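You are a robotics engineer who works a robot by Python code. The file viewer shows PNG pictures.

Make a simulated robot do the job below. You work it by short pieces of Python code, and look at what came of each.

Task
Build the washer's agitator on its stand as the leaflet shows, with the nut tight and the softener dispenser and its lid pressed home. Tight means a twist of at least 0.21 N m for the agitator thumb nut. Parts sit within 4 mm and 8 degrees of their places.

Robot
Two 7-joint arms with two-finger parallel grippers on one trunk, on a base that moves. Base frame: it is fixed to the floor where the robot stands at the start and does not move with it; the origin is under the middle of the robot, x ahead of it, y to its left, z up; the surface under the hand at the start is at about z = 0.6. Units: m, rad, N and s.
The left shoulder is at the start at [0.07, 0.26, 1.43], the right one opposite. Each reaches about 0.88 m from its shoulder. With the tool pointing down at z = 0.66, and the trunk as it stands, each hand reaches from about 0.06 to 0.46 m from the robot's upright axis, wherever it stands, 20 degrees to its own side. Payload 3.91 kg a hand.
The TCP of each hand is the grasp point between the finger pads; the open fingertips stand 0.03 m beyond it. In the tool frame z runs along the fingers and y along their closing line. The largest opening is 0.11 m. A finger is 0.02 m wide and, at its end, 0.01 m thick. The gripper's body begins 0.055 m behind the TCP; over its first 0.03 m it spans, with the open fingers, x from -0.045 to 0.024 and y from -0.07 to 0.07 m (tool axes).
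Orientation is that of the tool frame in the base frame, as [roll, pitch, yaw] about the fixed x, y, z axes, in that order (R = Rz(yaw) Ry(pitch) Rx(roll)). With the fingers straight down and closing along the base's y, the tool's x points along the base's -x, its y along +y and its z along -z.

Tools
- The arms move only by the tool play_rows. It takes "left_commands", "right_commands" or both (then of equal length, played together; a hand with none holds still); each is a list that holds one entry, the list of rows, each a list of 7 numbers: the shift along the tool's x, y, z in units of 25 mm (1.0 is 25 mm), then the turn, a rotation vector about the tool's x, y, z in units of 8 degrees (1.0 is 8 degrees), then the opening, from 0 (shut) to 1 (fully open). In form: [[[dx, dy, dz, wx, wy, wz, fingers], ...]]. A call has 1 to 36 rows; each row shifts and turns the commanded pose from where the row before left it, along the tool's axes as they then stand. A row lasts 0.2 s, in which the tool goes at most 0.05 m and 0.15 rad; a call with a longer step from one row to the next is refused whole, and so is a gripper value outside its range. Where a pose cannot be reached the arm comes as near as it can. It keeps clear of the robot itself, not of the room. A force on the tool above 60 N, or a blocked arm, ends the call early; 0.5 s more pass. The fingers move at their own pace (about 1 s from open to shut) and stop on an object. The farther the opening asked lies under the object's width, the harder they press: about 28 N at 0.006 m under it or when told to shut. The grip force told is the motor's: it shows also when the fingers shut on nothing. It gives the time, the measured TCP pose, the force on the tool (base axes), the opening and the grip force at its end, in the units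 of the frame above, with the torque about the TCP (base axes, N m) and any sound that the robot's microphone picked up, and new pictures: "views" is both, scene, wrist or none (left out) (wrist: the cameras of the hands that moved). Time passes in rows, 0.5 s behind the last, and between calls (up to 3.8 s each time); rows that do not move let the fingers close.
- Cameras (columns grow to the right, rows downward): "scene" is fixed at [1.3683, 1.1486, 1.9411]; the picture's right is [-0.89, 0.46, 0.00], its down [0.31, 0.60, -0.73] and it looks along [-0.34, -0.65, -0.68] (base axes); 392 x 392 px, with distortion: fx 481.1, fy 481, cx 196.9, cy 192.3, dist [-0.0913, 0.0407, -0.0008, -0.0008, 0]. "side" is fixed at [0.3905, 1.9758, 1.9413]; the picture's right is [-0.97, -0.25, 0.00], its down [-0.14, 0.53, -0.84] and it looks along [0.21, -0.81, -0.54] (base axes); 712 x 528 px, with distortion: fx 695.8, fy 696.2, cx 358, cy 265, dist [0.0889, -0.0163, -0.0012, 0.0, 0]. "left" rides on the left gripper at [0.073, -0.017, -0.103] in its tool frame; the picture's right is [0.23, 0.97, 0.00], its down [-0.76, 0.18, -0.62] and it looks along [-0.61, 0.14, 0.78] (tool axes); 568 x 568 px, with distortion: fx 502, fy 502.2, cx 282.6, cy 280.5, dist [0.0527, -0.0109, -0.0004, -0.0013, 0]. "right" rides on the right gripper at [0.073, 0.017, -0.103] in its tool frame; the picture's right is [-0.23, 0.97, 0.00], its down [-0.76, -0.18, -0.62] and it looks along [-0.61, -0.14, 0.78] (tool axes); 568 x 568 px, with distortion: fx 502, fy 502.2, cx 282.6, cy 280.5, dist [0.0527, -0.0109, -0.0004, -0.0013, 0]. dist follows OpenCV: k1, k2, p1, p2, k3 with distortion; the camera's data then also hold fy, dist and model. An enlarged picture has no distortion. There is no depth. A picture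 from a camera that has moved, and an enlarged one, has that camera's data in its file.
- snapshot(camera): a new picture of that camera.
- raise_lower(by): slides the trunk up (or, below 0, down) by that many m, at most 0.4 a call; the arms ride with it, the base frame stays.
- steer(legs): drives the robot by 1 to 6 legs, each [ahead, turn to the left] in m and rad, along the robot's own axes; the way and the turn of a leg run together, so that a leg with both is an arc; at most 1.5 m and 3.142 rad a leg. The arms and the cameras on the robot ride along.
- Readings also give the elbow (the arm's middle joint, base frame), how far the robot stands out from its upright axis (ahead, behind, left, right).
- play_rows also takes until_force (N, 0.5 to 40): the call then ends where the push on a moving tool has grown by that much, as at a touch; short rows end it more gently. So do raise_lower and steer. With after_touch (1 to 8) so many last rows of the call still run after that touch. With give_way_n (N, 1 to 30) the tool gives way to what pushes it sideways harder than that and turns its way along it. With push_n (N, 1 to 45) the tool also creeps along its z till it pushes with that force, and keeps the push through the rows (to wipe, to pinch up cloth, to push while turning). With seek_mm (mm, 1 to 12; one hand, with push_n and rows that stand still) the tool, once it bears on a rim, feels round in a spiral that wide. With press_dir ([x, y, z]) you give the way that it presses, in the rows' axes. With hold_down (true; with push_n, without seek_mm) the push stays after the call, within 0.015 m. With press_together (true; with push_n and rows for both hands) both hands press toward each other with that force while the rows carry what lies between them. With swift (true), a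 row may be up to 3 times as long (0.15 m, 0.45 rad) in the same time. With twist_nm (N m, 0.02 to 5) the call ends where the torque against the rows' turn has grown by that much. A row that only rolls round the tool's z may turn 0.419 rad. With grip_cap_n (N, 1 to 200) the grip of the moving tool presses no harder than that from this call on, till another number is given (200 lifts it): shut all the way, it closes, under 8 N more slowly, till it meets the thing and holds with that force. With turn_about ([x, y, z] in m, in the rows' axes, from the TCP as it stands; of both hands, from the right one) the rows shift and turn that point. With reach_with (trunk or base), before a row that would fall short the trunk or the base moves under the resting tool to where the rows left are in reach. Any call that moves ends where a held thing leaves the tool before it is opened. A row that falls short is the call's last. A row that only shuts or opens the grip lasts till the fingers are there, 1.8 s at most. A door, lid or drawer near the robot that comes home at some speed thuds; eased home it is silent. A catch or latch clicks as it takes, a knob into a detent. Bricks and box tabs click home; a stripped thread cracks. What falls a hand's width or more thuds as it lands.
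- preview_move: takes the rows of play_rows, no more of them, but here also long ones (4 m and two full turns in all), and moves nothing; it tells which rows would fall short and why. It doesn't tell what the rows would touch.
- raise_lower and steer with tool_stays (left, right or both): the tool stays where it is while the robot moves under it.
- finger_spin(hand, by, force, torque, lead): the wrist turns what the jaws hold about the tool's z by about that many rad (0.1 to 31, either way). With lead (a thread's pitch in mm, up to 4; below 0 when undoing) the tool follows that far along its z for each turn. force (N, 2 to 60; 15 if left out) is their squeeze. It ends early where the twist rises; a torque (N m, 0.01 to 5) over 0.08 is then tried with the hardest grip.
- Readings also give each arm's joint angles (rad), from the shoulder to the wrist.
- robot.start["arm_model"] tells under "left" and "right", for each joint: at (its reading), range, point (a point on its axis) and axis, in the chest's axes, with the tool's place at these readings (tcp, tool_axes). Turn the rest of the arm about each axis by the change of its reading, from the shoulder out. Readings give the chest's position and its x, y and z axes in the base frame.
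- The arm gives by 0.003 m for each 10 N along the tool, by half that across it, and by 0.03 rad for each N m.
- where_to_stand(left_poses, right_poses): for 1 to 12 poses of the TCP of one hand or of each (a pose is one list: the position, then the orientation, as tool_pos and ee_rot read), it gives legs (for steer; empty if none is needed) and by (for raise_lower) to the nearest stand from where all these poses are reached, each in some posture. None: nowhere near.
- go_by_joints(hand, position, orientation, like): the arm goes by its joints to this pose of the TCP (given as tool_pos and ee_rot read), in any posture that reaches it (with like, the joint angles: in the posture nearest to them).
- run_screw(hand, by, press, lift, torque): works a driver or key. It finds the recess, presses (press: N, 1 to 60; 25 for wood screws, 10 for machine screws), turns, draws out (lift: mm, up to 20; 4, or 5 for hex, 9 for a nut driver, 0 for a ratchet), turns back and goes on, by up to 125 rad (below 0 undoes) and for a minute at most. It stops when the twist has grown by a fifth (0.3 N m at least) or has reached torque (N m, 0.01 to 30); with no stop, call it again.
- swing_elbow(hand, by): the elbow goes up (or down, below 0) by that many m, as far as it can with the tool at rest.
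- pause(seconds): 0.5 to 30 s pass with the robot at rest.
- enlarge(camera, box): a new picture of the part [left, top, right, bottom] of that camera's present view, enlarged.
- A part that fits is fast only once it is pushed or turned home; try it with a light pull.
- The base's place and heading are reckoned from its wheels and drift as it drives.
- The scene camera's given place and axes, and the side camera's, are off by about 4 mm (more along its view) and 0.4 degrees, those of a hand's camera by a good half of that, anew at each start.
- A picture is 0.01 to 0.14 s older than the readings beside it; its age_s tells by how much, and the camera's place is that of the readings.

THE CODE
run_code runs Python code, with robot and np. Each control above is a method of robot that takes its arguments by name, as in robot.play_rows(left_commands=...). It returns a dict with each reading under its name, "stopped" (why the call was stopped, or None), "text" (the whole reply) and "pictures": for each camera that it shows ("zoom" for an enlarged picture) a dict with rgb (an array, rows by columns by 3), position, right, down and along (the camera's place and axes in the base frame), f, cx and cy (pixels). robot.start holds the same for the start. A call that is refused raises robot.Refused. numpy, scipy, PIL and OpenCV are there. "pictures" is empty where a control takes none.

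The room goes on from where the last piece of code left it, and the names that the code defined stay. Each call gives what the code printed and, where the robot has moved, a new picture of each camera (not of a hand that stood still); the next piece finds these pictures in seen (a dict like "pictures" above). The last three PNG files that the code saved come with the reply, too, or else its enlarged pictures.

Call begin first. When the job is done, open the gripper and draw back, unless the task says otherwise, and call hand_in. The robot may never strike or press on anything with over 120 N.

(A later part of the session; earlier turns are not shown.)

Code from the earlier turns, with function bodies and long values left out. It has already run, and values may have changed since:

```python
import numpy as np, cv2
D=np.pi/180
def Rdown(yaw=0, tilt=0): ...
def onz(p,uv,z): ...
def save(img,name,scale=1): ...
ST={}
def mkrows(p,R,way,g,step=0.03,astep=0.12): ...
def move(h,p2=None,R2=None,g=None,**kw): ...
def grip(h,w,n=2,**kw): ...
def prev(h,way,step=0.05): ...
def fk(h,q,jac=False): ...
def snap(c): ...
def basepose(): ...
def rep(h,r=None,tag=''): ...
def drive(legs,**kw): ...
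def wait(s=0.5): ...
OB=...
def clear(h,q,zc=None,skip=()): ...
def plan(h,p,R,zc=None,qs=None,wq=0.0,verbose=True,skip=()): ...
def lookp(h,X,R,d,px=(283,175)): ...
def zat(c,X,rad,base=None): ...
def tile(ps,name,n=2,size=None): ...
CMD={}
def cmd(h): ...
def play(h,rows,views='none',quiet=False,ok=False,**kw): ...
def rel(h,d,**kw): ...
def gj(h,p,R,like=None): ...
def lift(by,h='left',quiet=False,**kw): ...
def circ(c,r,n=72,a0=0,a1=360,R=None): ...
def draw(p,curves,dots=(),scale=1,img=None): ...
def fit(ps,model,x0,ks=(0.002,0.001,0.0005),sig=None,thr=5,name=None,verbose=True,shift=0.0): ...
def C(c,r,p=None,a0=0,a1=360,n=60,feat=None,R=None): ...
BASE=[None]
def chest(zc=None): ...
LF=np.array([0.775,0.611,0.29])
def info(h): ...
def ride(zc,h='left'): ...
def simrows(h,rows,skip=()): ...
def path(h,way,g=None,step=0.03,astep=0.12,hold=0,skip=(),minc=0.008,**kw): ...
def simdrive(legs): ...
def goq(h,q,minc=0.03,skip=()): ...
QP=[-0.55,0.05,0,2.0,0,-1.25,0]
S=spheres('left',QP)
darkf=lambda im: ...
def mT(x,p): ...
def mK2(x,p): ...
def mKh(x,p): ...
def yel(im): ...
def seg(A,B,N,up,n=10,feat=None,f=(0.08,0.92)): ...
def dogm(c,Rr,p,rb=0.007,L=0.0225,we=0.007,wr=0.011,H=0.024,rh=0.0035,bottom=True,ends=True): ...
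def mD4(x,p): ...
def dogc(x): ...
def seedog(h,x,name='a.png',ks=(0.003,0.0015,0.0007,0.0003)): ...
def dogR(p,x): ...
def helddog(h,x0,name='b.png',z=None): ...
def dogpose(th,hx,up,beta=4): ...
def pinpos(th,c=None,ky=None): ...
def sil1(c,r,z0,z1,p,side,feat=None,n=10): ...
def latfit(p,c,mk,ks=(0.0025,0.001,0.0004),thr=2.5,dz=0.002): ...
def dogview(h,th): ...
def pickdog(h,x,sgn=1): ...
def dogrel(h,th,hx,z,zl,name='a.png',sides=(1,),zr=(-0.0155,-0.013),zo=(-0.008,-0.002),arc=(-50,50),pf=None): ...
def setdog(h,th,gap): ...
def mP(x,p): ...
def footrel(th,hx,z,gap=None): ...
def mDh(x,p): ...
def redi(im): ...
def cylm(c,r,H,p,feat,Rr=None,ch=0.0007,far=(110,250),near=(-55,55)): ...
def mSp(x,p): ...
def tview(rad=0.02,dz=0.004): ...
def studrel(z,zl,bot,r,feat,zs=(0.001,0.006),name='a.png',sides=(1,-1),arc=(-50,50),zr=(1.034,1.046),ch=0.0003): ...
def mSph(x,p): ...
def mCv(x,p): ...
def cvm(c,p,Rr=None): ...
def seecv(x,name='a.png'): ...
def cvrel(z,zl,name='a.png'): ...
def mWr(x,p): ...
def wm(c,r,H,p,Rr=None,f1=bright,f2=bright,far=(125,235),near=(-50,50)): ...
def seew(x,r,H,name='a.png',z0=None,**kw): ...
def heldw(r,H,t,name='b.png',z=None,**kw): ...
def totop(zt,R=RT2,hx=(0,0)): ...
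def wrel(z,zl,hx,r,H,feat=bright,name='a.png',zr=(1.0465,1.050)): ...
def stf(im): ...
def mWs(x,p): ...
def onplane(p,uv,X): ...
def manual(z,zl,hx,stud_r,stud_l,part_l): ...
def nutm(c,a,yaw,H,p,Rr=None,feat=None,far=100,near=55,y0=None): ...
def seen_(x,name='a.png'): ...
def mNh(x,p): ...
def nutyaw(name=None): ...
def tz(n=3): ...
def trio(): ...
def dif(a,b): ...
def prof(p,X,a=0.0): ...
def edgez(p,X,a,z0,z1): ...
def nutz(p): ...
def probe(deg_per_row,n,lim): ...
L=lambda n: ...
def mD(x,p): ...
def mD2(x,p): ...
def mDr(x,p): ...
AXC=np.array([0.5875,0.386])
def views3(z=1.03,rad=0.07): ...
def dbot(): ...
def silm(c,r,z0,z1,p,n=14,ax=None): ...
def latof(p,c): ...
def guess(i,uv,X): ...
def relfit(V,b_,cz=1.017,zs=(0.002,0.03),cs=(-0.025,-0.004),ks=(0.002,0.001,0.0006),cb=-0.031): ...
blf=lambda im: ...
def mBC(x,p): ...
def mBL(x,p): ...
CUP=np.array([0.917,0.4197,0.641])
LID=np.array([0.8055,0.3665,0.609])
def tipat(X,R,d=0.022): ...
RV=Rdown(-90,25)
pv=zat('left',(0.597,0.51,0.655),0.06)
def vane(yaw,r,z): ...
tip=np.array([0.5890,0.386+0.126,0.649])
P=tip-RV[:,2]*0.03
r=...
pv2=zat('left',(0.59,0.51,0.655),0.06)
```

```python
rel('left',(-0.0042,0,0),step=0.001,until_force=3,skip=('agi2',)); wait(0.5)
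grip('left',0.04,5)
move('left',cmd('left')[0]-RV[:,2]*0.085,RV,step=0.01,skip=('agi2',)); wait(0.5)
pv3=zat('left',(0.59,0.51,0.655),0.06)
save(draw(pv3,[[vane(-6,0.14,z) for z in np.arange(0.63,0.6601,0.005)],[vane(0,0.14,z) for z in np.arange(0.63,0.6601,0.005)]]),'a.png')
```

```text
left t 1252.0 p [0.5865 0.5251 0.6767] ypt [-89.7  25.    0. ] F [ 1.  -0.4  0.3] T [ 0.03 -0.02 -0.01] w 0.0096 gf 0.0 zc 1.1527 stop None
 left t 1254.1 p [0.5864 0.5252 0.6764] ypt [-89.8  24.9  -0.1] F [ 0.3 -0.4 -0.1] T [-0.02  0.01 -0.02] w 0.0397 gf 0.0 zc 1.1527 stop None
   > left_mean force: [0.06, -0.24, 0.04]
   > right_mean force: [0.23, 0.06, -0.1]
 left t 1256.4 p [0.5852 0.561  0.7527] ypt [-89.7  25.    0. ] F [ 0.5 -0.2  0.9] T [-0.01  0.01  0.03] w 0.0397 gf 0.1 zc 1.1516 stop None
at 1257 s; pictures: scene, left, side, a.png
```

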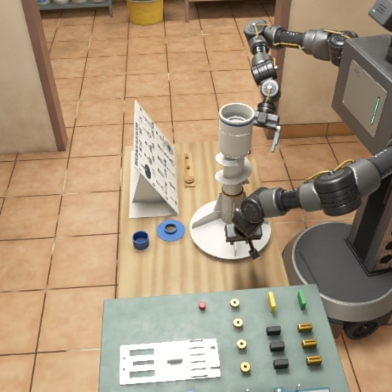

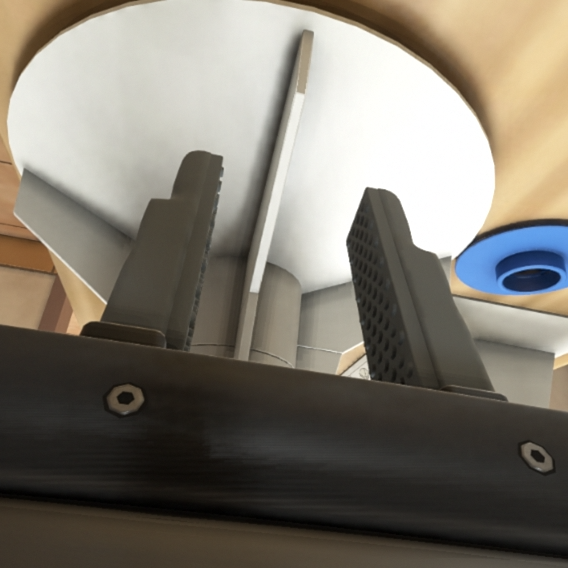

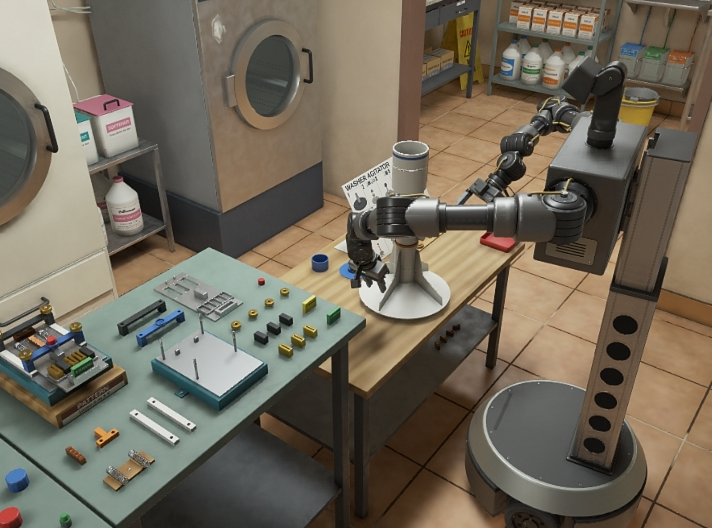

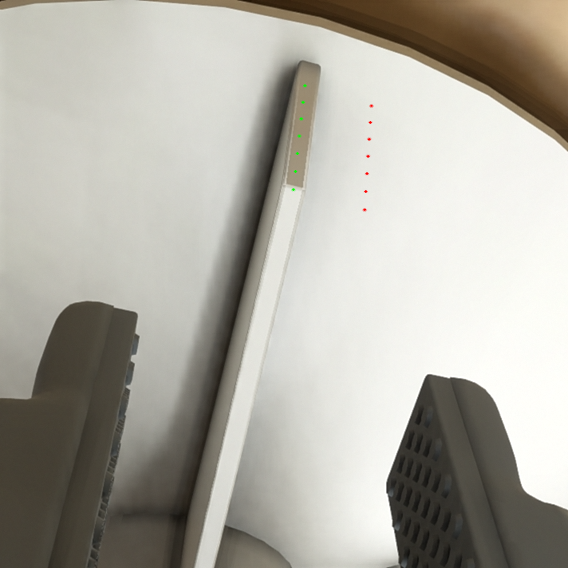

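```python
path('left',[((0.53,0.62,0.84),Rdown(-60,10)),((0.42,0.63,0.86),Rdown(-30,0))]); info('left')
path('right',[((0.40,0.08,0.88),Rdown(45,15))]); info('right')
lift(1.38-ST['chest position'][2])
for h in ('left','right'):
    qn=np.array(ST[h+'_joint angles']); q=np.array(QP)
    print(h,min(clear(h,qn+(q-qn)*t) for t in np.linspace(0,1,30)))
    c,A=chest()
    print(np.round([c+A@fk(h,qn+(q-qn)*t)[0] for t in np.linspace(0,1,6)],2).tolist())
```

```text
left t 1259.5 p [0.4201 0.6312 0.8612] ypt [-30.    0.1   0.1] F [-0.7 -0.5  0.3] T [-0.02  0.01 -0.01] w 0.0397 gf 0.1 zc 1.148 stop None
   q [1.869, 0.654, -2.121, 2.168, -1.14, -0.005, 2.318] (0.122, 'green', 15)
 right t 1260.4 p [0.459  0.1806 0.8737] ypt [61.1 43.1  1. ] F [ 0.7  0.1 -0.2] T [ 0.02 -0.    0.01] w 0.1099 gf 0.2 zc 1.1454 stop None
   > right hand out of reach, approached as far as the arm can: row 2 (row 2: joint 4 at its end (1 is at the shoulder); short by 0.021 m and 0.105 rad)
Traceback (most recent call last):
  File "code263", line 2, in <module>
    path('right',[((0.40,0.08,0.88),Rdown(45,15))]); info('right')
    ~~~~^^^^^^^^^^^^^^^^^^^^^^^^^^^^^^^^^^^^^^^^^^^
Short: fell short
at 1260 s; pictures: scene, right, left, side
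```

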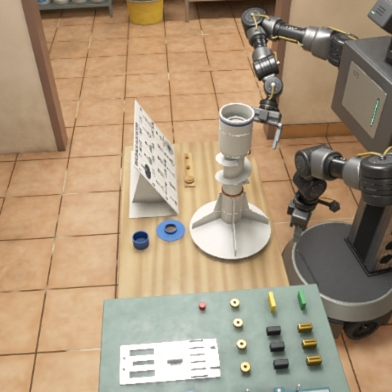

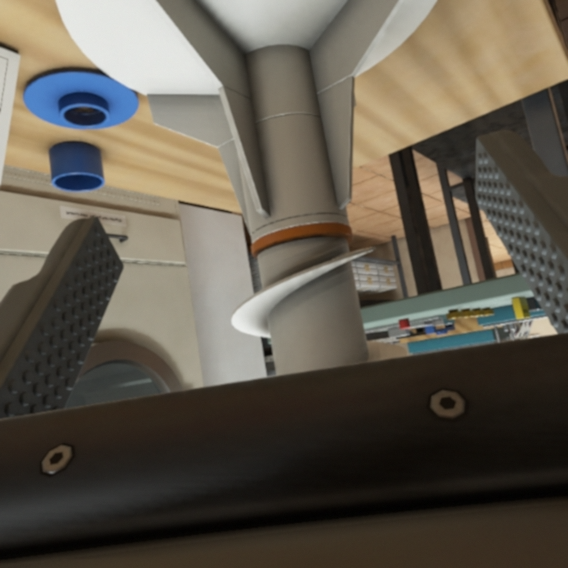

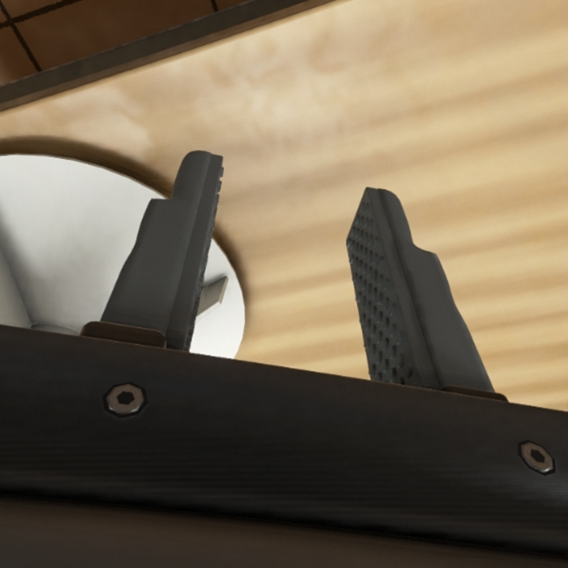

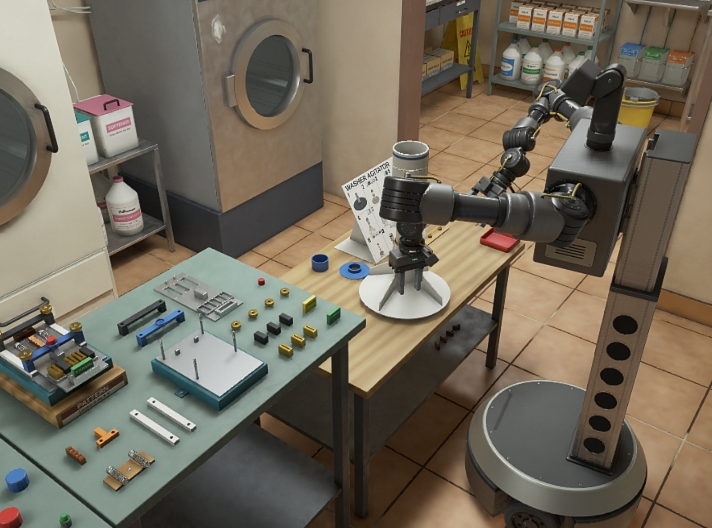

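```python
CMD.pop('right',None)
lift(1.38-ST['chest position'][2])
P=cmd('right')[0]
path('right',[((0.47,0.14,1.06),Rdown(58,22)),((0.42,0.05,1.0),Rdown(45,5))]); info('right')
for h in ('left','right'):
    qn=np.array(ST[h+'_joint angles']); q=np.array(QP)
    print(h,min(clear(h,qn+(q-qn)*t) for t in np.linspace(0,1,30)))
    c,A=chest()
    print(np.round([c+A@fk(h,qn+(q-qn)*t)[0] for t in np.linspace(0,1,6)],2).tolist())
```

```text
left t 1264.0 p [0.4199 0.6307 1.095 ] ypt [-30.    0.1   0.1] F [-0.1 -0.1 -0.1] T [ 0.02 -0.04 -0.01] w 0.0397 gf 0.2 zc 1.3806 stop None
 right t 1266.0 p [0.4198 0.0478 1.002 ] ypt [45.   4.8 -0.1] F [-0.5 -0.3  0.3] T [-0.   -0.02 -0.01] w 0.1099 gf 0.1 zc 1.3871 stop None
   q [1.566, 0.883, -2.187, 2.377, -1.047, -0.497, 2.321] (0.263, 'agi', 14)
left (0.008, 'agi', 14)
[[0.42, 0.63, 1.1], [0.43, 0.42, 1.06], [0.45, 0.29, 1.1], [0.51, 0.32, 1.1], [0.48, 0.46, 0.96], [0.23, 0.61, 0.79]]
right (0.057, 'agi', 10)
[[0.42, 0.05, 1.0], [0.41, 0.23, 0.99], [0.41, 0.36, 1.03], [0.46, 0.37, 1.03], [0.48, 0.26, 0.93], [0.32, 0.06, 0.79]]
at 1266 s; pictures: scene, right, left, side
```

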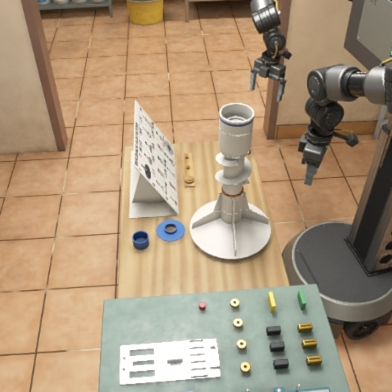

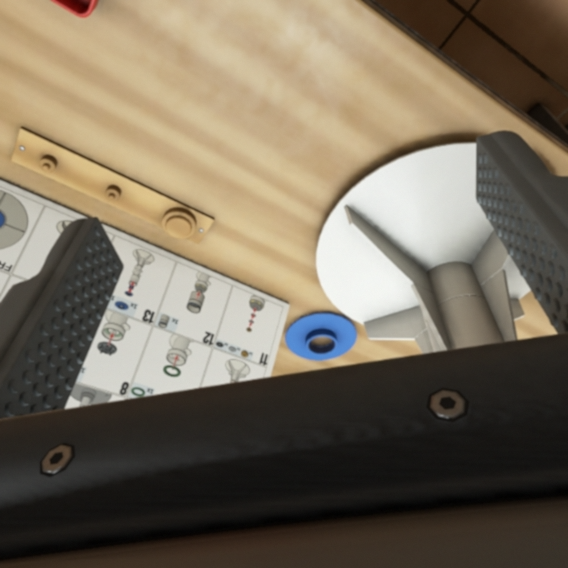

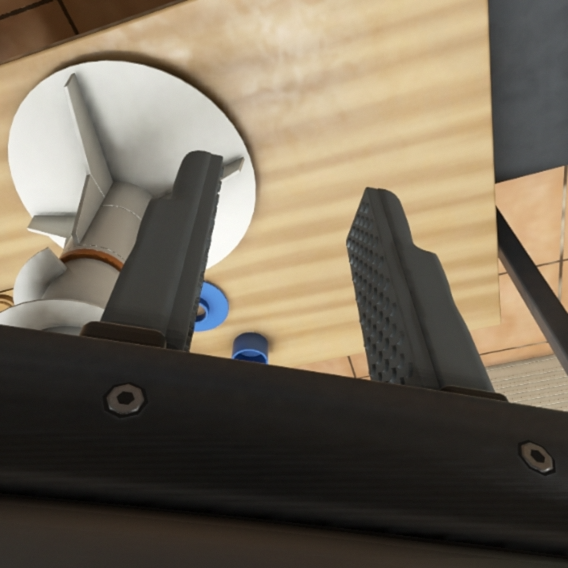

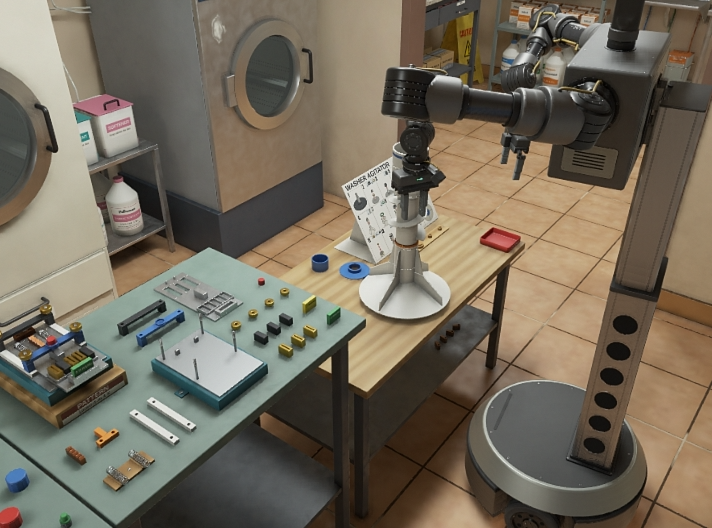

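```python
print(simdrive([[-0.2,0]]))
drive([[-0.2,0]]); CMD.clear()
for h in ('left','right'):
    qn=np.array(ST[h+'_joint angles']); q=np.array(QP)
    print(h,min(clear(h,qn+(q-qn)*t) for t in np.linspace(0,1,30)))
```

```text
((0.182, 'agi', 10, 'left', [0.03, 0.29, 10.17]), array([-0.1602,  0.2574, 10.1657]))
base [-0.1595  0.2611  9.822 ] None
left (0.174, 'shelf', 3)
right (0.246, 'agi', 10)
at 1268 s; pictures: scene, right, left, side
```

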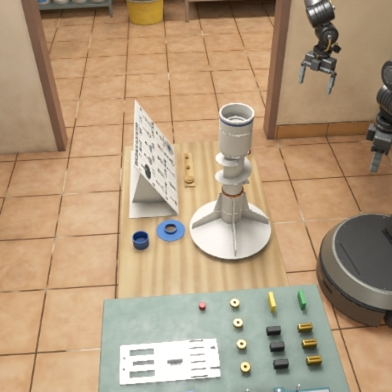

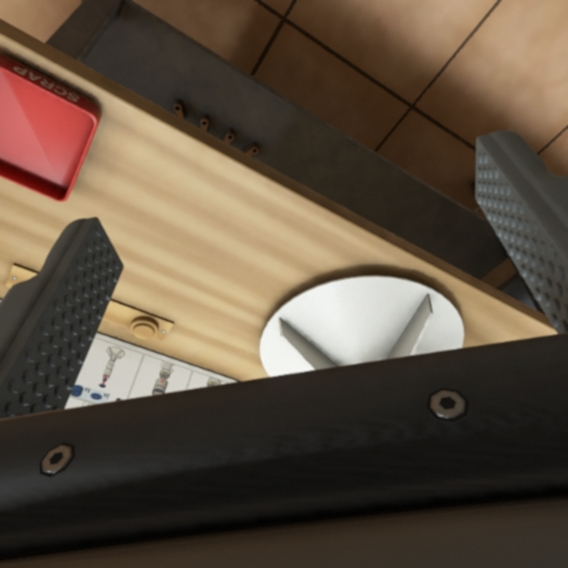

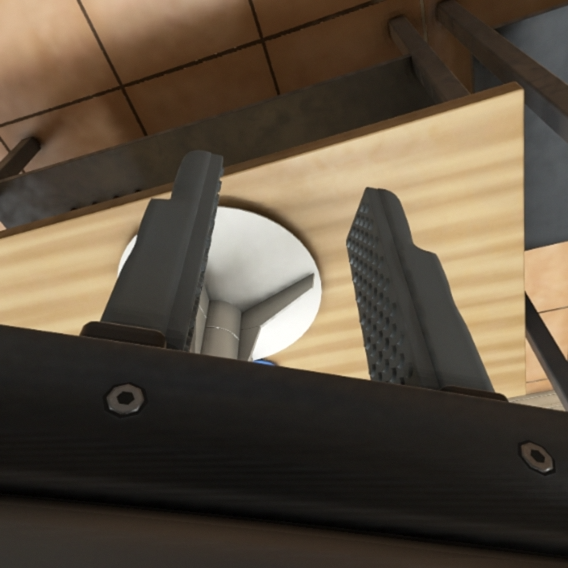

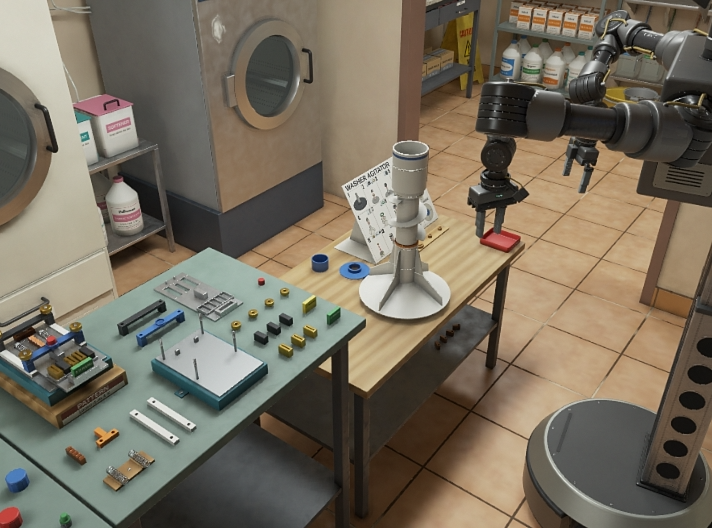

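```python
goq('right',QP); goq('left',QP); CMD.clear()
b=basepose(); print(b)
legs=[[0.12,0],[0,-92-b[2]],[-0.37,0],[0,57]]
print(simdrive(legs))
```

```text
right t 1273.0 p [0.1262 0.0242 0.7952] ypt [12.1 11.4 -2.6] F [-0.4  0.2  0.5] T [ 0.   -0.01  0.02] w 0.1099 gf 0.1 zc 1.3861 stop None
 left t 1278.2 p [0.0284 0.5774 0.7945] ypt [ 8.  11.3  2.7] F [-0.2  0.9 -0.6] T [-0.01  0.02  0.01] w 0.0397 gf 0.0 zc 1.3862 stop None
[-0.1595  0.261   9.822 ]
((0.024, 'green', 14, 'left', [-0.03, 0.65, -35.0]), array([ -0.0283,   0.6513, -35.    ]))
at 1278 s; pictures: scene, right, left, side
```

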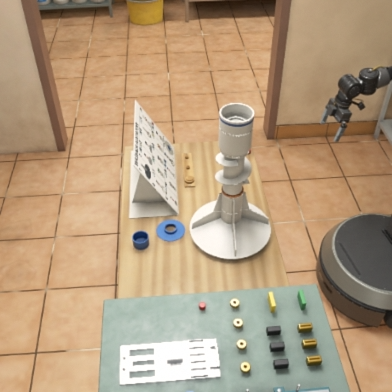

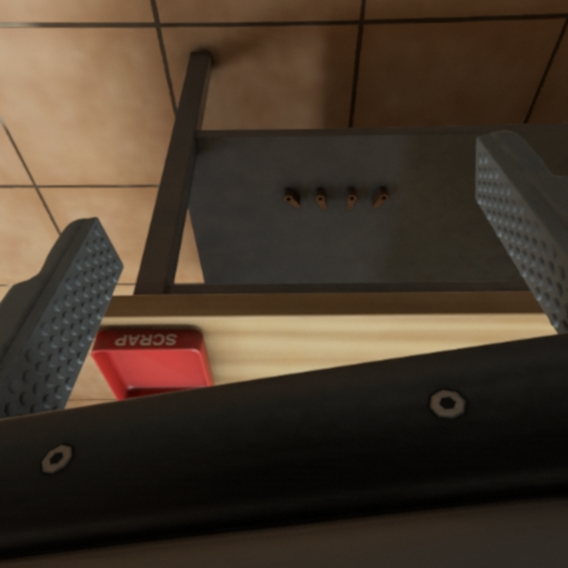

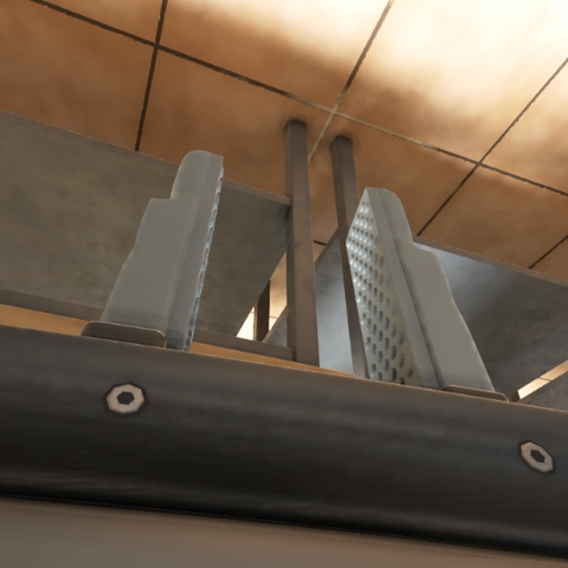

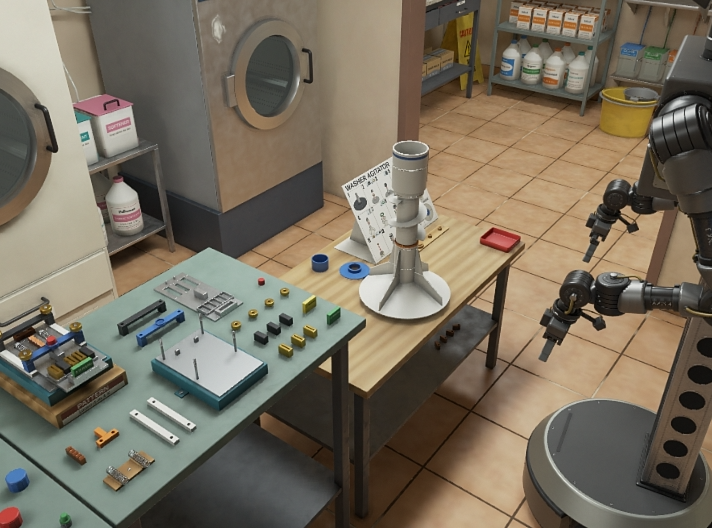

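```python
legs=[[0.11,0],[0,-84-b[2]],[-0.372,0],[0,49]]
s=simdrive(legs); print(s)
if s[0][0]>0.05:
    drive(legs); CMD.clear()
```

```text
((0.08, 'green', 14, 'left', [-0.09, 0.65, -35.0]), array([ -0.09  ,   0.6498, -35.    ]))
base [ -0.0918   0.6517 -34.2385] None
at 1288 s; pictures: scene, right, left, side
```

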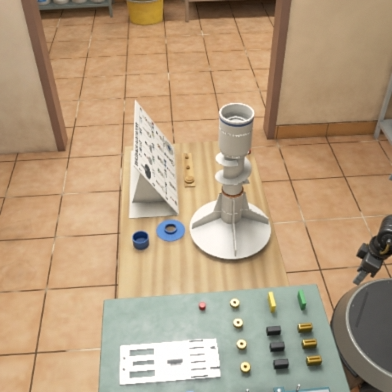

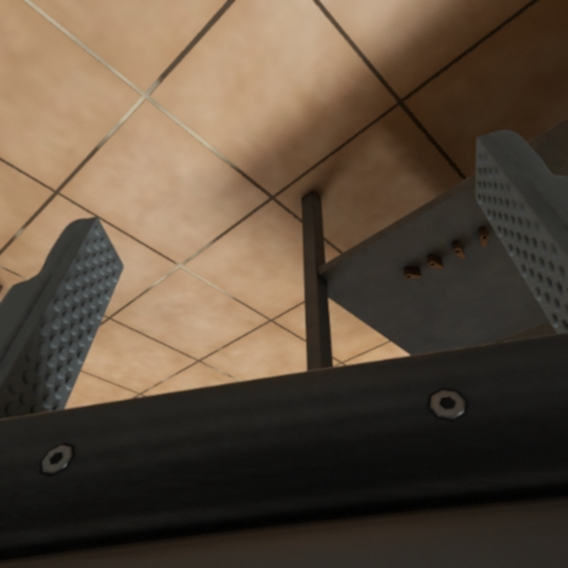

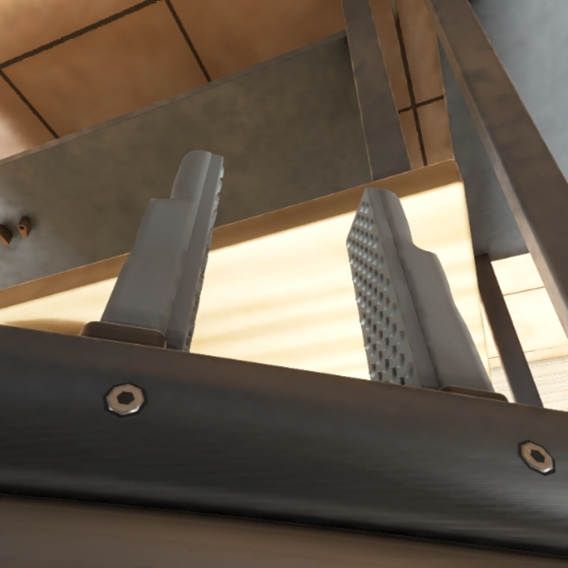

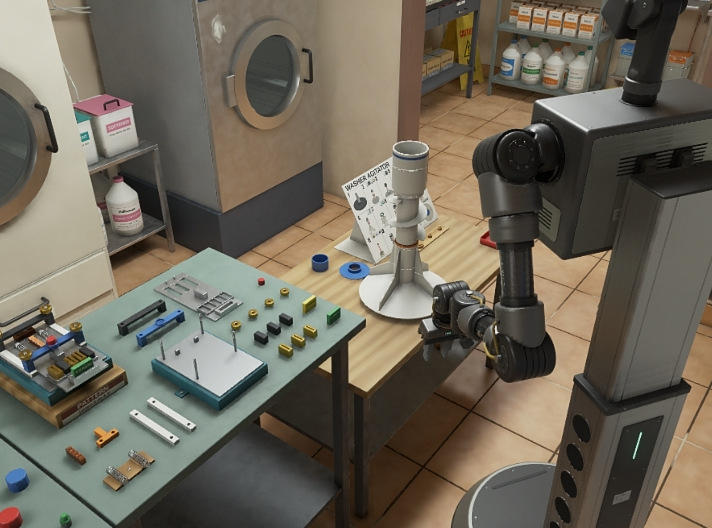

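```python
src=open('lib6.py').read()
s=src[src.index('def plan('):src.index('def goto(')].replace('def plan(','def planall(').replace("sols.sort(key=lambda x:x[0]); b=sols[0]","sols.sort(key=lambda x:x[0]); return sols")
exec(s)
def show(n,h,X,R,zc,sk=(),qs=(-1.3,-1.0,-0.65,-0.3,0)):
    S=planall(h,X,R,zc,qs=qs,skip=sk,verbose=False) or []
    print(n,zc)
    seen_=[]
    for c,q,cl in S:
        if any(np.abs(q-s_).max()<0.25 for s_ in seen_): continue
        seen_.append(q)
        if len(seen_)<=4: print('    %.2f'%c,np.round(q,2),cl)
b=basepose(); BF=np.array([b[0]+0.228*np.cos(b[2]*D),b[1]+0.228*np.sin(b[2]*D),b[2]]); print(BF)
BASE[0]=BF
try:
    for tilt in (16,22):
        R=Rdown(-50,tilt); show('cup%d'%tilt,'left',tipat((CUP[0],CUP[1],0.625),R,0.03),R,1.08)
    for tilt in (8,15):
        R=Rdown(-65,tilt); show('lid%d'%tilt,'left',tipat((LID[0],LID[1],0.612),R,0.03),R,1.08)
    for yaw,tilt in ((-70,0),(-70,15),(-70,22)):
        R=Rdown(yaw,tilt); show('top%d'%tilt,'left',tipat((0.5885,0.386,1.17),R,0.03),R,1.42,('agi',))
    for yaw,tilt in ((10,55),(30,55)):
        R=Rdown(yaw,tilt); show('watch%d'%yaw,'right',lookp('right',(0.5885,0.386,1.13),R,0.3,px=(283,200)),R,1.42,qs=(-1,-0.5,0,0.5))
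finally: BASE[0]=None
```

```text
[  0.0966   0.5234 -34.2385]
cup16 1.08
    0.07 [ 0.89  0.17  0.23  0.66 -0.3  -1.31 -0.26] (0.07, 'agi', 3)
    0.07 [ 0.88  0.12  0.29  0.69  0.   -1.34 -0.57] (0.053, 'agi', 3)
    0.10 [ 0.93  0.23  0.14  0.57 -0.54 -1.23 -0.  ] (0.084, 'agi', 3)
    0.20 [ 1.02  0.3  -0.09  0.4  -0.75 -1.04  0.27] (0.092, 'leaf', 10)
cup22 1.08
    0.06 [ 0.8   0.14  0.33  0.82 -0.3  -1.29 -0.32] (0.073, 'agi', 3)
    0.07 [ 0.81  0.08  0.39  0.84  0.   -1.32 -0.64] (0.054, 'agi', 3)
    0.10 [ 0.84  0.24  0.17  0.72 -0.65 -1.18  0.09] (0.098, 'table', 15)
    0.17 [ 0.93  0.35 -0.13  0.58 -0.87 -0.95  0.44] (0.098, 'table', 15)
lid8 1.08
    0.28 [ 0.82  0.12  0.1   0.79 -1.   -1.46  0.31] (0.03, 'agi2', 11)
    0.32 [ 0.75  0.04  0.18  0.94 -0.65 -1.58 -0.06] (0.03, 'agi2', 11)
    0.39 [ 1.27  0.32 -1.56  0.68 -1.16 -0.09  1.36] (0.03, 'agi2', 11)
    0.49 [ 0.96  0.22 -0.27  0.61 -1.23 -1.13  0.69] (0.03, 'agi2', 11)
lid15 1.08
    0.24 [ 0.67  0.02  0.28  1.07 -0.65 -1.53 -0.13] (0.026, 'agi2', 11)
    0.27 [ 0.73  0.1   0.2   0.96 -1.   -1.43  0.25] (0.026, 'agi2', 11)
    0.34 [ 0.64 -0.03  0.26  1.13 -0.3  -1.56 -0.44] (0.016, 'agi', 5)
    0.39 [ 1.1   0.43 -1.13  0.87 -1.17 -0.39  1.23] (0.026, 'agi2', 11)
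top0 1.42
    0.47 [ 2.06  0.33 -2.18  1.97 -1.    0.27  2.52] (0.446, 'agi3', 12)
    0.77 [ 1.88  0.41 -1.88  1.95 -1.3   0.2   2.47] (0.446, 'agi3', 12)
top15 1.42
    0.52 [ 2.01  0.5  -2.09  2.18 -0.97 -0.06  2.56] (0.441, 'agi3', 13)
    0.86 [ 1.77  0.57 -1.71  2.17 -1.3  -0.09  2.54] (0.441, 'agi3', 13)
top22 1.42
    0.59 [ 1.94  0.59 -2.    2.26 -1.   -0.22  2.56] (0.436, 'agi3', 13)
    0.95 [ 1.7   0.64 -1.64  2.26 -1.3  -0.23  2.55] (0.436, 'agi3', 13)
watch10 1.42
    0.67 [ 0.57  0.22 -1.33  2.42 -0.   -1.57  0.77] (0.161, 'agi', 12)
    0.80 [ 1.22  0.17 -2.04  2.43  0.48 -1.55  1.14] (0.161, 'agi', 12)
    0.87 [ 0.01 -0.11 -0.7   2.43 -0.5  -1.55  0.4 ] (0.161, 'agi', 12)
    1.64 [-0.21 -0.38 -0.44  2.43 -0.76 -1.52  0.2 ] (0.161, 'agi', 12)
watch30 1.42
    0.45 [ 1.56  0.41 -2.11  2.35 -0.1  -0.81  1.66] (0.162, 'agi', 12)
    0.55 [ 1.02  0.48 -1.3   2.36 -0.89 -0.8   1.71] (0.162, 'agi', 12)
    0.72 [ 1.72  0.29 -2.39  2.35  0.21 -0.81  1.63] (0.162, 'agi', 12)
    2.82 [ 0.08 -0.33 -0.55  2.36  0.94 -1.91 -1.43] (0.161, 'agi', 12)
at 1288 s; pictures: none, as the robot has not moved
```

```python
dB=np.r_[BF[:2]-b[:2],0]
RL=Rdown(-60,15); PL=np.array([0.53,0.61,1.12])-dB
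S=planall('left',PL,RL,qs=(-1.0,-0.7)); qL=[s for s in S if s[1][2]<-1.5][0][1]
RR=Rdown(45,50); PR=lookp('right',(0.5885,0.386,1.11),RR,0.32,px=(283,200))-dB
S=planall('right',PR,RR,qs=(-0.7,-0.4)); qR=[s for s in S if s[1][2]<-1.3][0][1]
print(PL,np.round(qL,2),PR,np.round(qR,2))
c,A=chest()
for h,q in (('left',qL),('right',qR)):
    qn=np.array(ST[h+'_joint angles'])
    print(h,min(clear(h,qn+(q-qn)*t) for t in np.linspace(0,1,30)))
    print(np.round([c+A@fk(h,qn+(q-qn)*t)[0] for t in np.linspace(0,1,7)],2).tolist())
```

```text
no solution None
Traceback (most recent call last):
  File "code269", line 3, in <module>
    S=planall('left',PL,RL,qs=(-1.0,-0.7)); qL=[s for s in S if s[1][2]<-1.5][0][1]
                                                           ^
TypeError: 'NoneType' object is not iterable
at 1288 s; pictures: none, as the robot has not moved
```

```python
RL=Rdown(-60,12); PL=np.array([0.68,0.57,1.12])-dB
S=planall('left',PL,RL,qs=(-1.0,-0.7)); qL=[s for s in S if s[1][2]<-1.5][0][1]
RR=Rdown(45,50); PR=lookp('right',(0.5885,0.386,1.11),RR,0.32,px=(283,200))-dB
S=planall('right',PR,RR,qs=(-0.7,-0.4)); qR=[s for s in S if s[1][2]<-1.3][0][1]
print(PL,np.round(qL,2),PR,np.round(qR,2))
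c,A=chest()
for h,q in (('left',qL),('right',qR)):
    qn=np.array(ST[h+'_joint angles'])
    print(h,min(clear(h,qn+(q-qn)*t) for t in np.linspace(0,1,30)))
    print(np.round([c+A@fk(h,qn+(q-qn)*t)[0] for t in np.linspace(0,1,7)],2).tolist())
```

```text
[0.4915 0.6983 1.12  ] [ 1.95  1.03 -2.14  2.15 -1.09 -0.09  2.19] [0.2556 0.3959 1.1611] [ 1.62  0.59 -1.88  2.23 -0.44 -0.27  1.62]
left (0.08, 'green', 14)
[[0.26, 0.75, 0.79], [0.36, 0.53, 0.92], [0.35, 0.4, 1.04], [0.32, 0.39, 1.08], [0.35, 0.45, 1.07], [0.43, 0.56, 1.08], [0.49, 0.7, 1.12]]
right (0.148, 'shelf', 3)
[[-0.05, 0.29, 0.79], [0.18, 0.28, 0.91], [0.31, 0.34, 1.06], [0.35, 0.42, 1.16], [0.33, 0.47, 1.2], [0.29, 0.47, 1.18], [0.26, 0.4, 1.16]]
at 1288 s; pictures: none, as the robot has not moved
```

```python
gj('left',PL,RL,like=qL); gj('right',PR,RR,like=qR); wait(0.5)
info('left'); info('right')
pr=zat('right',(0.5885,0.386,1.07),0.12); pl=snap('left')
tile([draw(pr,[circ((0.5885,0.386,1.1276),0.0516),circ((0.5885,0.386,1.0036),0.0516)]),draw(pl,[circ(LID,0.053),circ(CUP,0.029),circ((0.5885,0.386,0.622),0.15)])],'a.png')
```

```text
left t 1292.8 p [0.4914 0.6972 1.1188] ypt [-60.1  12.    0.2] F [ 0.2 -0.4 -0.4] T [ 0.   -0.01 -0.02] w 0.0397 gf 0.1 zc 1.3892 stop None
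 right t 1297.5 p [0.255  0.3961 1.1608] ypt [45.  49.9 -0. ] F [ 0.2 -0.2  0.7] T [ 0.02 -0.01  0.01] w 0.1099 gf 0.1 zc 1.3809 stop None
   q [1.925, 1.04, -2.08, 2.159, -1.138, -0.091, 2.19] (0.236, 'agi', 10)
   q [1.63, 0.592, -1.871, 2.238, -0.449, -0.265, 1.627] (0.265, 'agi', 10)
at 1298 s; pictures: scene, right, left, side, a.png
```

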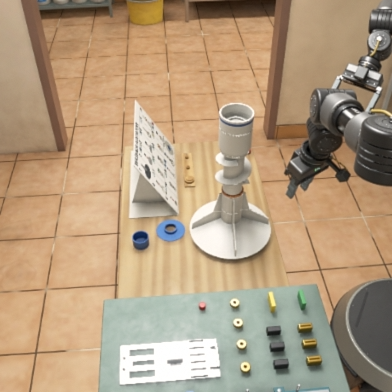

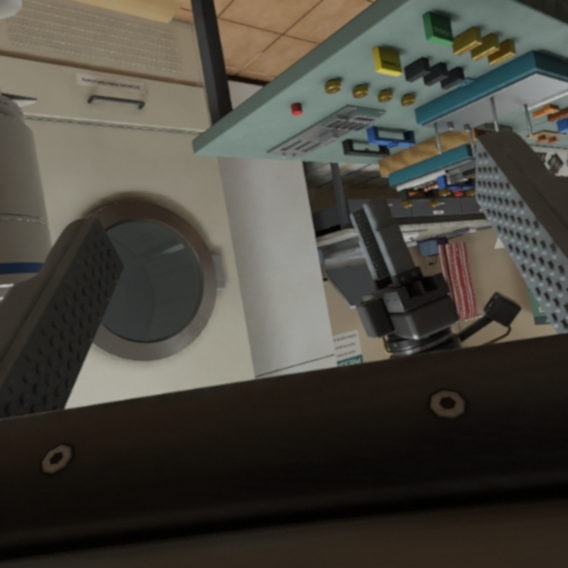

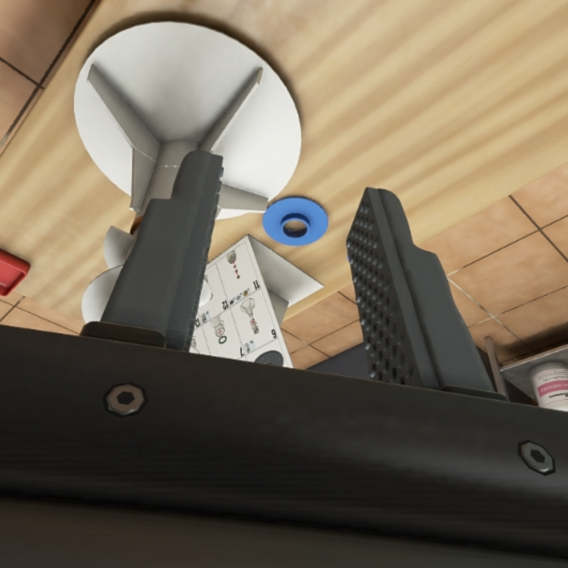

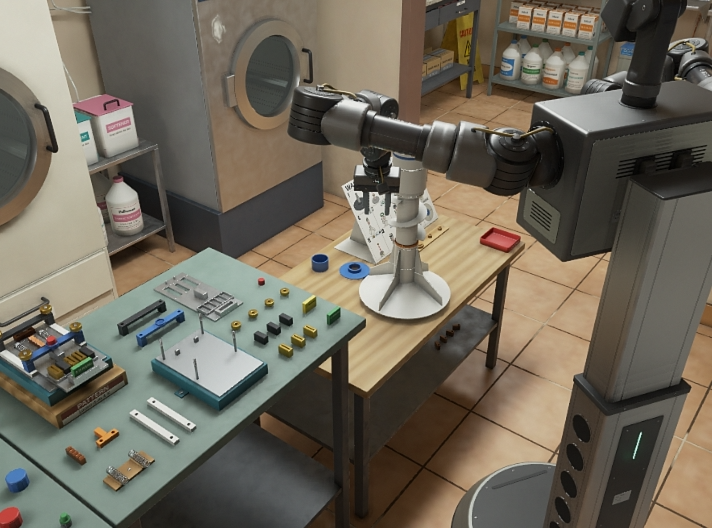

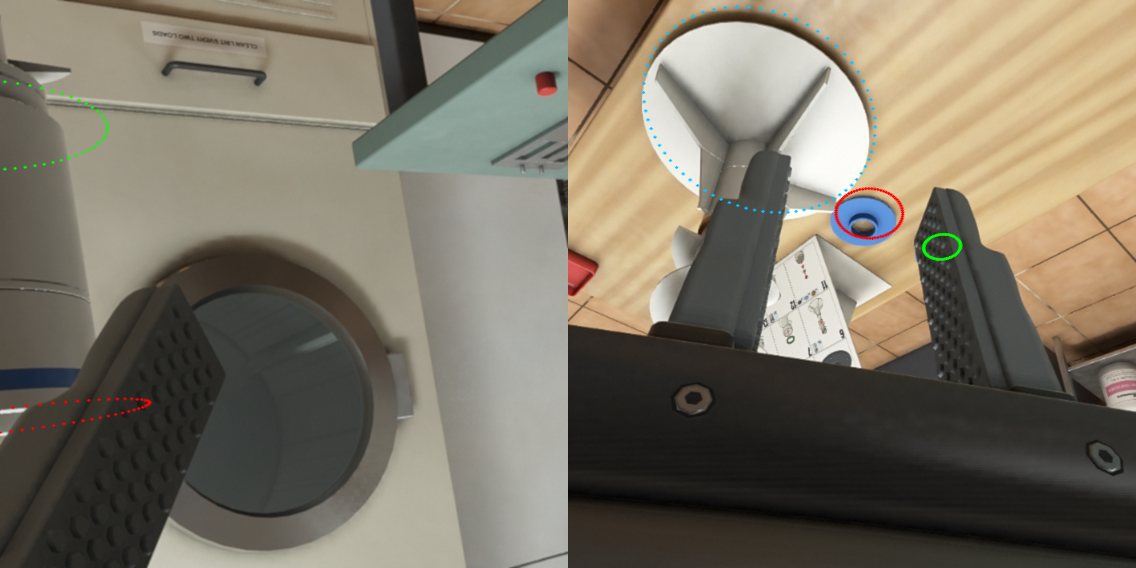

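```python
def mSk(x,p):
    return [C(np.array([x[0],x[1],0.622]),0.15,p,-100,100,n=50,feat=darkf)]
xs=fit([pl],mSk,[0.592,0.366],ks=(0.01,0.004,0.002)); i1=fit.ims
def mL1(x,p):
    c=np.array([x[0],x[1],0.609]); return [C(c,0.0535,p,0,360,n=50,feat=blf)]
l0=onz(pl,np.array([296,220.]),0.609)
xl=fit([pl],mL1,l0[:2],ks=(0.005,0.002)); i2=fit.ims
tile(i1+i2,'a.png')
print(xs-[0.5885,0.386],xl-LID[:2])
```

```text
fit [0.59402, 0.36942] n 50 med 0.037 mm inl 0.80
fit [0.81102, 0.34715] n 50 med 0.149 mm inl 0.72
[ 0.0055 -0.0166] [ 0.0055 -0.0193]
at 1298 s; pictures: a.png
```

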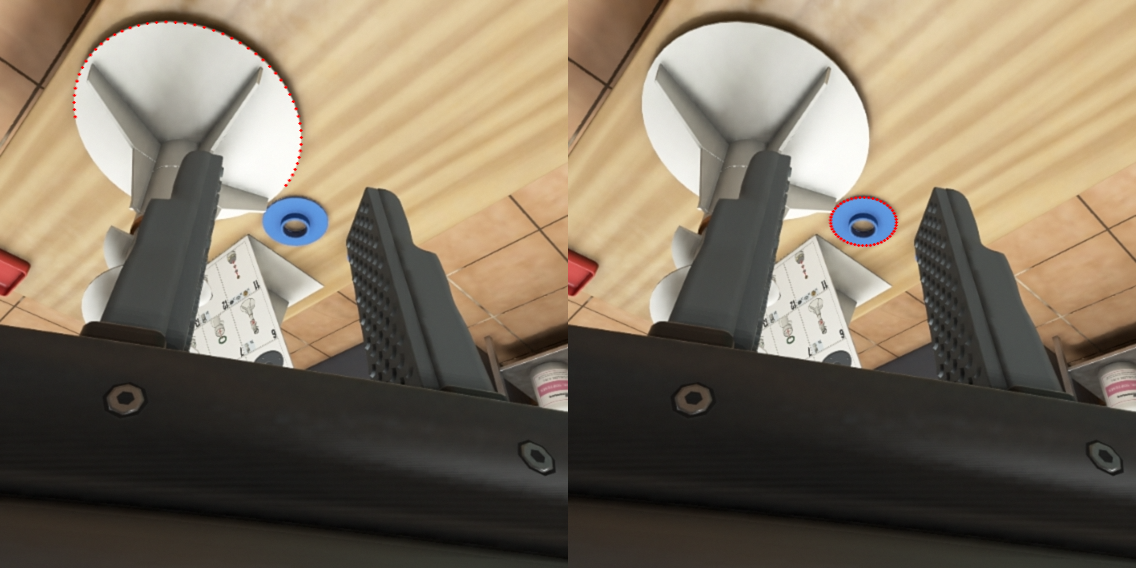

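```python
def shiftmap(d):
    global AXC,CUP,LID
    d=np.array(d,float); d3=np.r_[d,0]
    for k,o in list(OB.items()):
        if o[0]=='b': OB[k]=('b',list(np.array(o[1])+d3),list(np.array(o[2])+d3))
        elif o[0]=='c': OB[k]=('c',np.array(o[1])+d)+tuple(o[2:])
    LF[0]+=d[0]; LF[2]+=d[1]
    AXC=AXC+d; CUP=CUP+d3; LID=LID+d3
shiftmap((0.0055,-0.0175))
s=simdrive([[0.24,0]]); print(s)
if s[0][0]>0.04:
    r=drive([[0.24,0]],until_force=8); CMD.clear(); rep('left',r)
    wait(0.5)
    pr=zat('right',(AXC[0],AXC[1],1.07),0.12); pl=snap('left')
    tile([draw(pr,[circ((AXC[0],AXC[1],1.1276),0.0516),circ((AXC[0],AXC[1],1.0036),0.0516)]),draw(pl,[circ(LID,0.053),circ(CUP,0.029),circ((AXC[0],AXC[1],0.622),0.15)])],'a.png')
```

```text
((0.105, 'agi', 10, 'left', [0.11, 0.52, -34.3]), array([  0.1064,   0.5165, -34.2958]))
base [  0.1064   0.5211 -34.2385] None
 left t 1303.2 p [0.6883 0.5629 1.1204] ypt [-60.5  12.    0.1] F [0.1 0.  0.3] T [ 0.04 -0.01 -0.03] w 0.0397 gf 0.1 zc 1.3812 stop None
at 1304 s; pictures: scene, right, left, side, a.png
```

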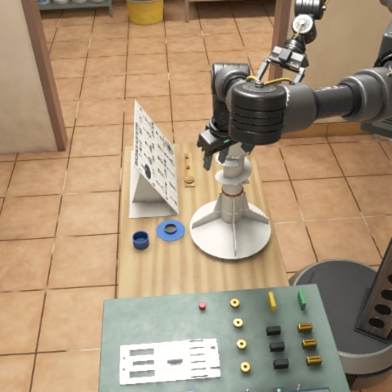

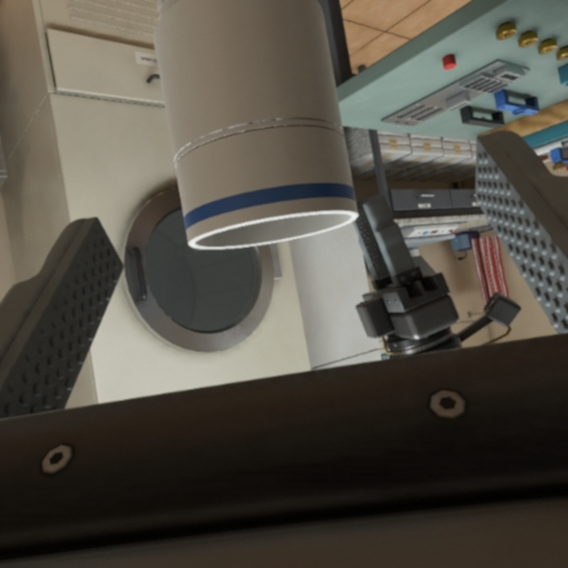

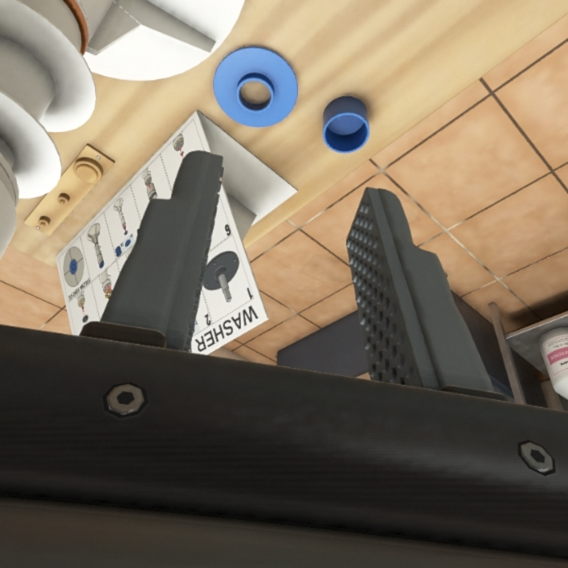

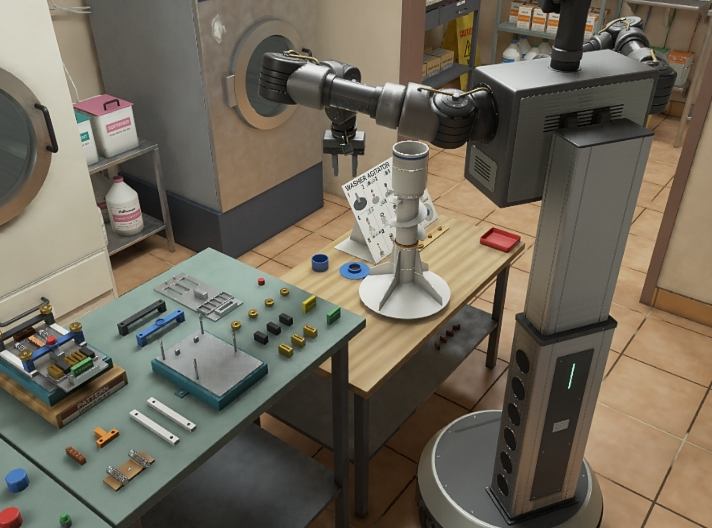

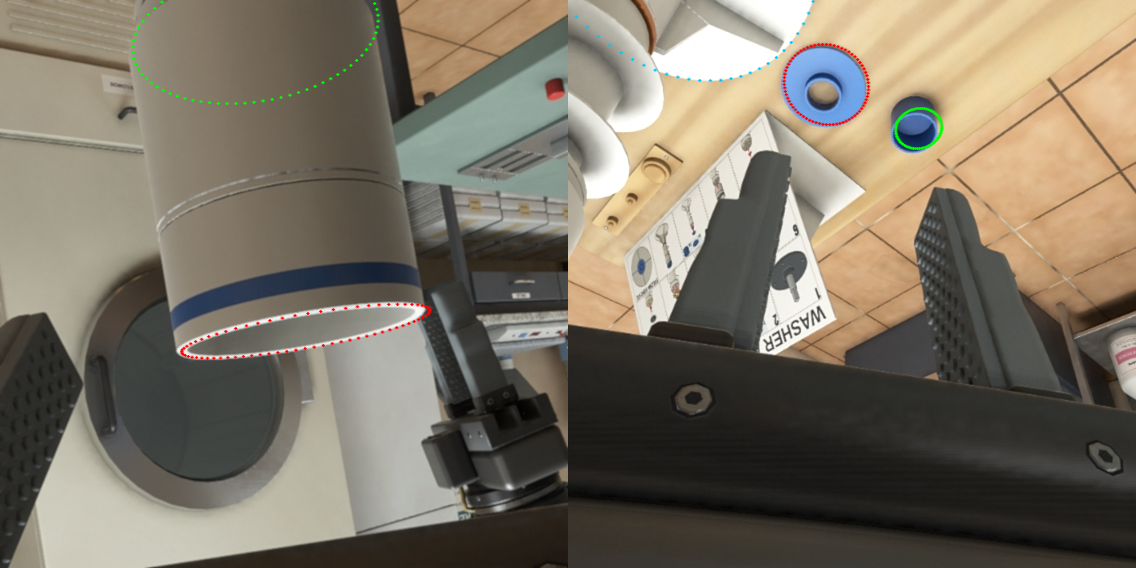

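```python
for h in('left','right'): print(h,[clear(h,ST[h+'_joint angles'],zc) for zc in (1.3,1.2,1.1)])
rel('left',(0.03,-0.01,0),g=0.8)
lift(1.11-ST['chest position'][2]); info('left'); info('right')
RCp=Rdown(-50,18)
P=tipat((CUP[0],CUP[1],0.70),RCp,0.03)
prev('left',[(P,RCp),(tipat((CUP[0],CUP[1],0.625),RCp,0.03),RCp)])
p,R=cmd('left'); rows=mkrows(p,R,[(P,RCp),(tipat((CUP[0],CUP[1],0.625),RCp,0.03),RCp)],0.8,0.02); print(simrows('left',rows))
```

```text
left [(0.088, 'agi', 10), (0.088, 'agi', 10), (0.088, 'agi', 10)]
right [(0.136, 'agi', 12), (0.135, 'agi', 12), (0.135, 'agi', 12)]
 left t 1304.6 p [0.7194 0.5541 1.1175] ypt [-60.5  12.    0.1] F [-0.3 -0.2  0.5] T [ 0.01 -0.01 -0.02] w 0.0881 gf 0.0 zc 1.3814 stop None
 left t 1308.4 p [0.7181 0.5523 0.8484] ypt [-60.5  12.    0.1] F [-0.2 -0.4  0.4] T [0.02 0.06 0.  ] w 0.0881 gf 0.1 zc 1.1115 stop None
   q [1.906, 1.009, -2.079, 2.032, -1.117, -0.049, 2.103] (0.093, 'agi', 10)
   q [1.625, 0.592, -1.871, 2.236, -0.447, -0.267, 1.623] (0.135, 'agi', 12)
every row is in reach
((0.06, 'agi', 3), array([ 1.2801,  0.2439, -2.261 ,  0.3073, -0.6159,  0.5263,  1.8376]))
at 1308 s; pictures: scene, right, left, side
```

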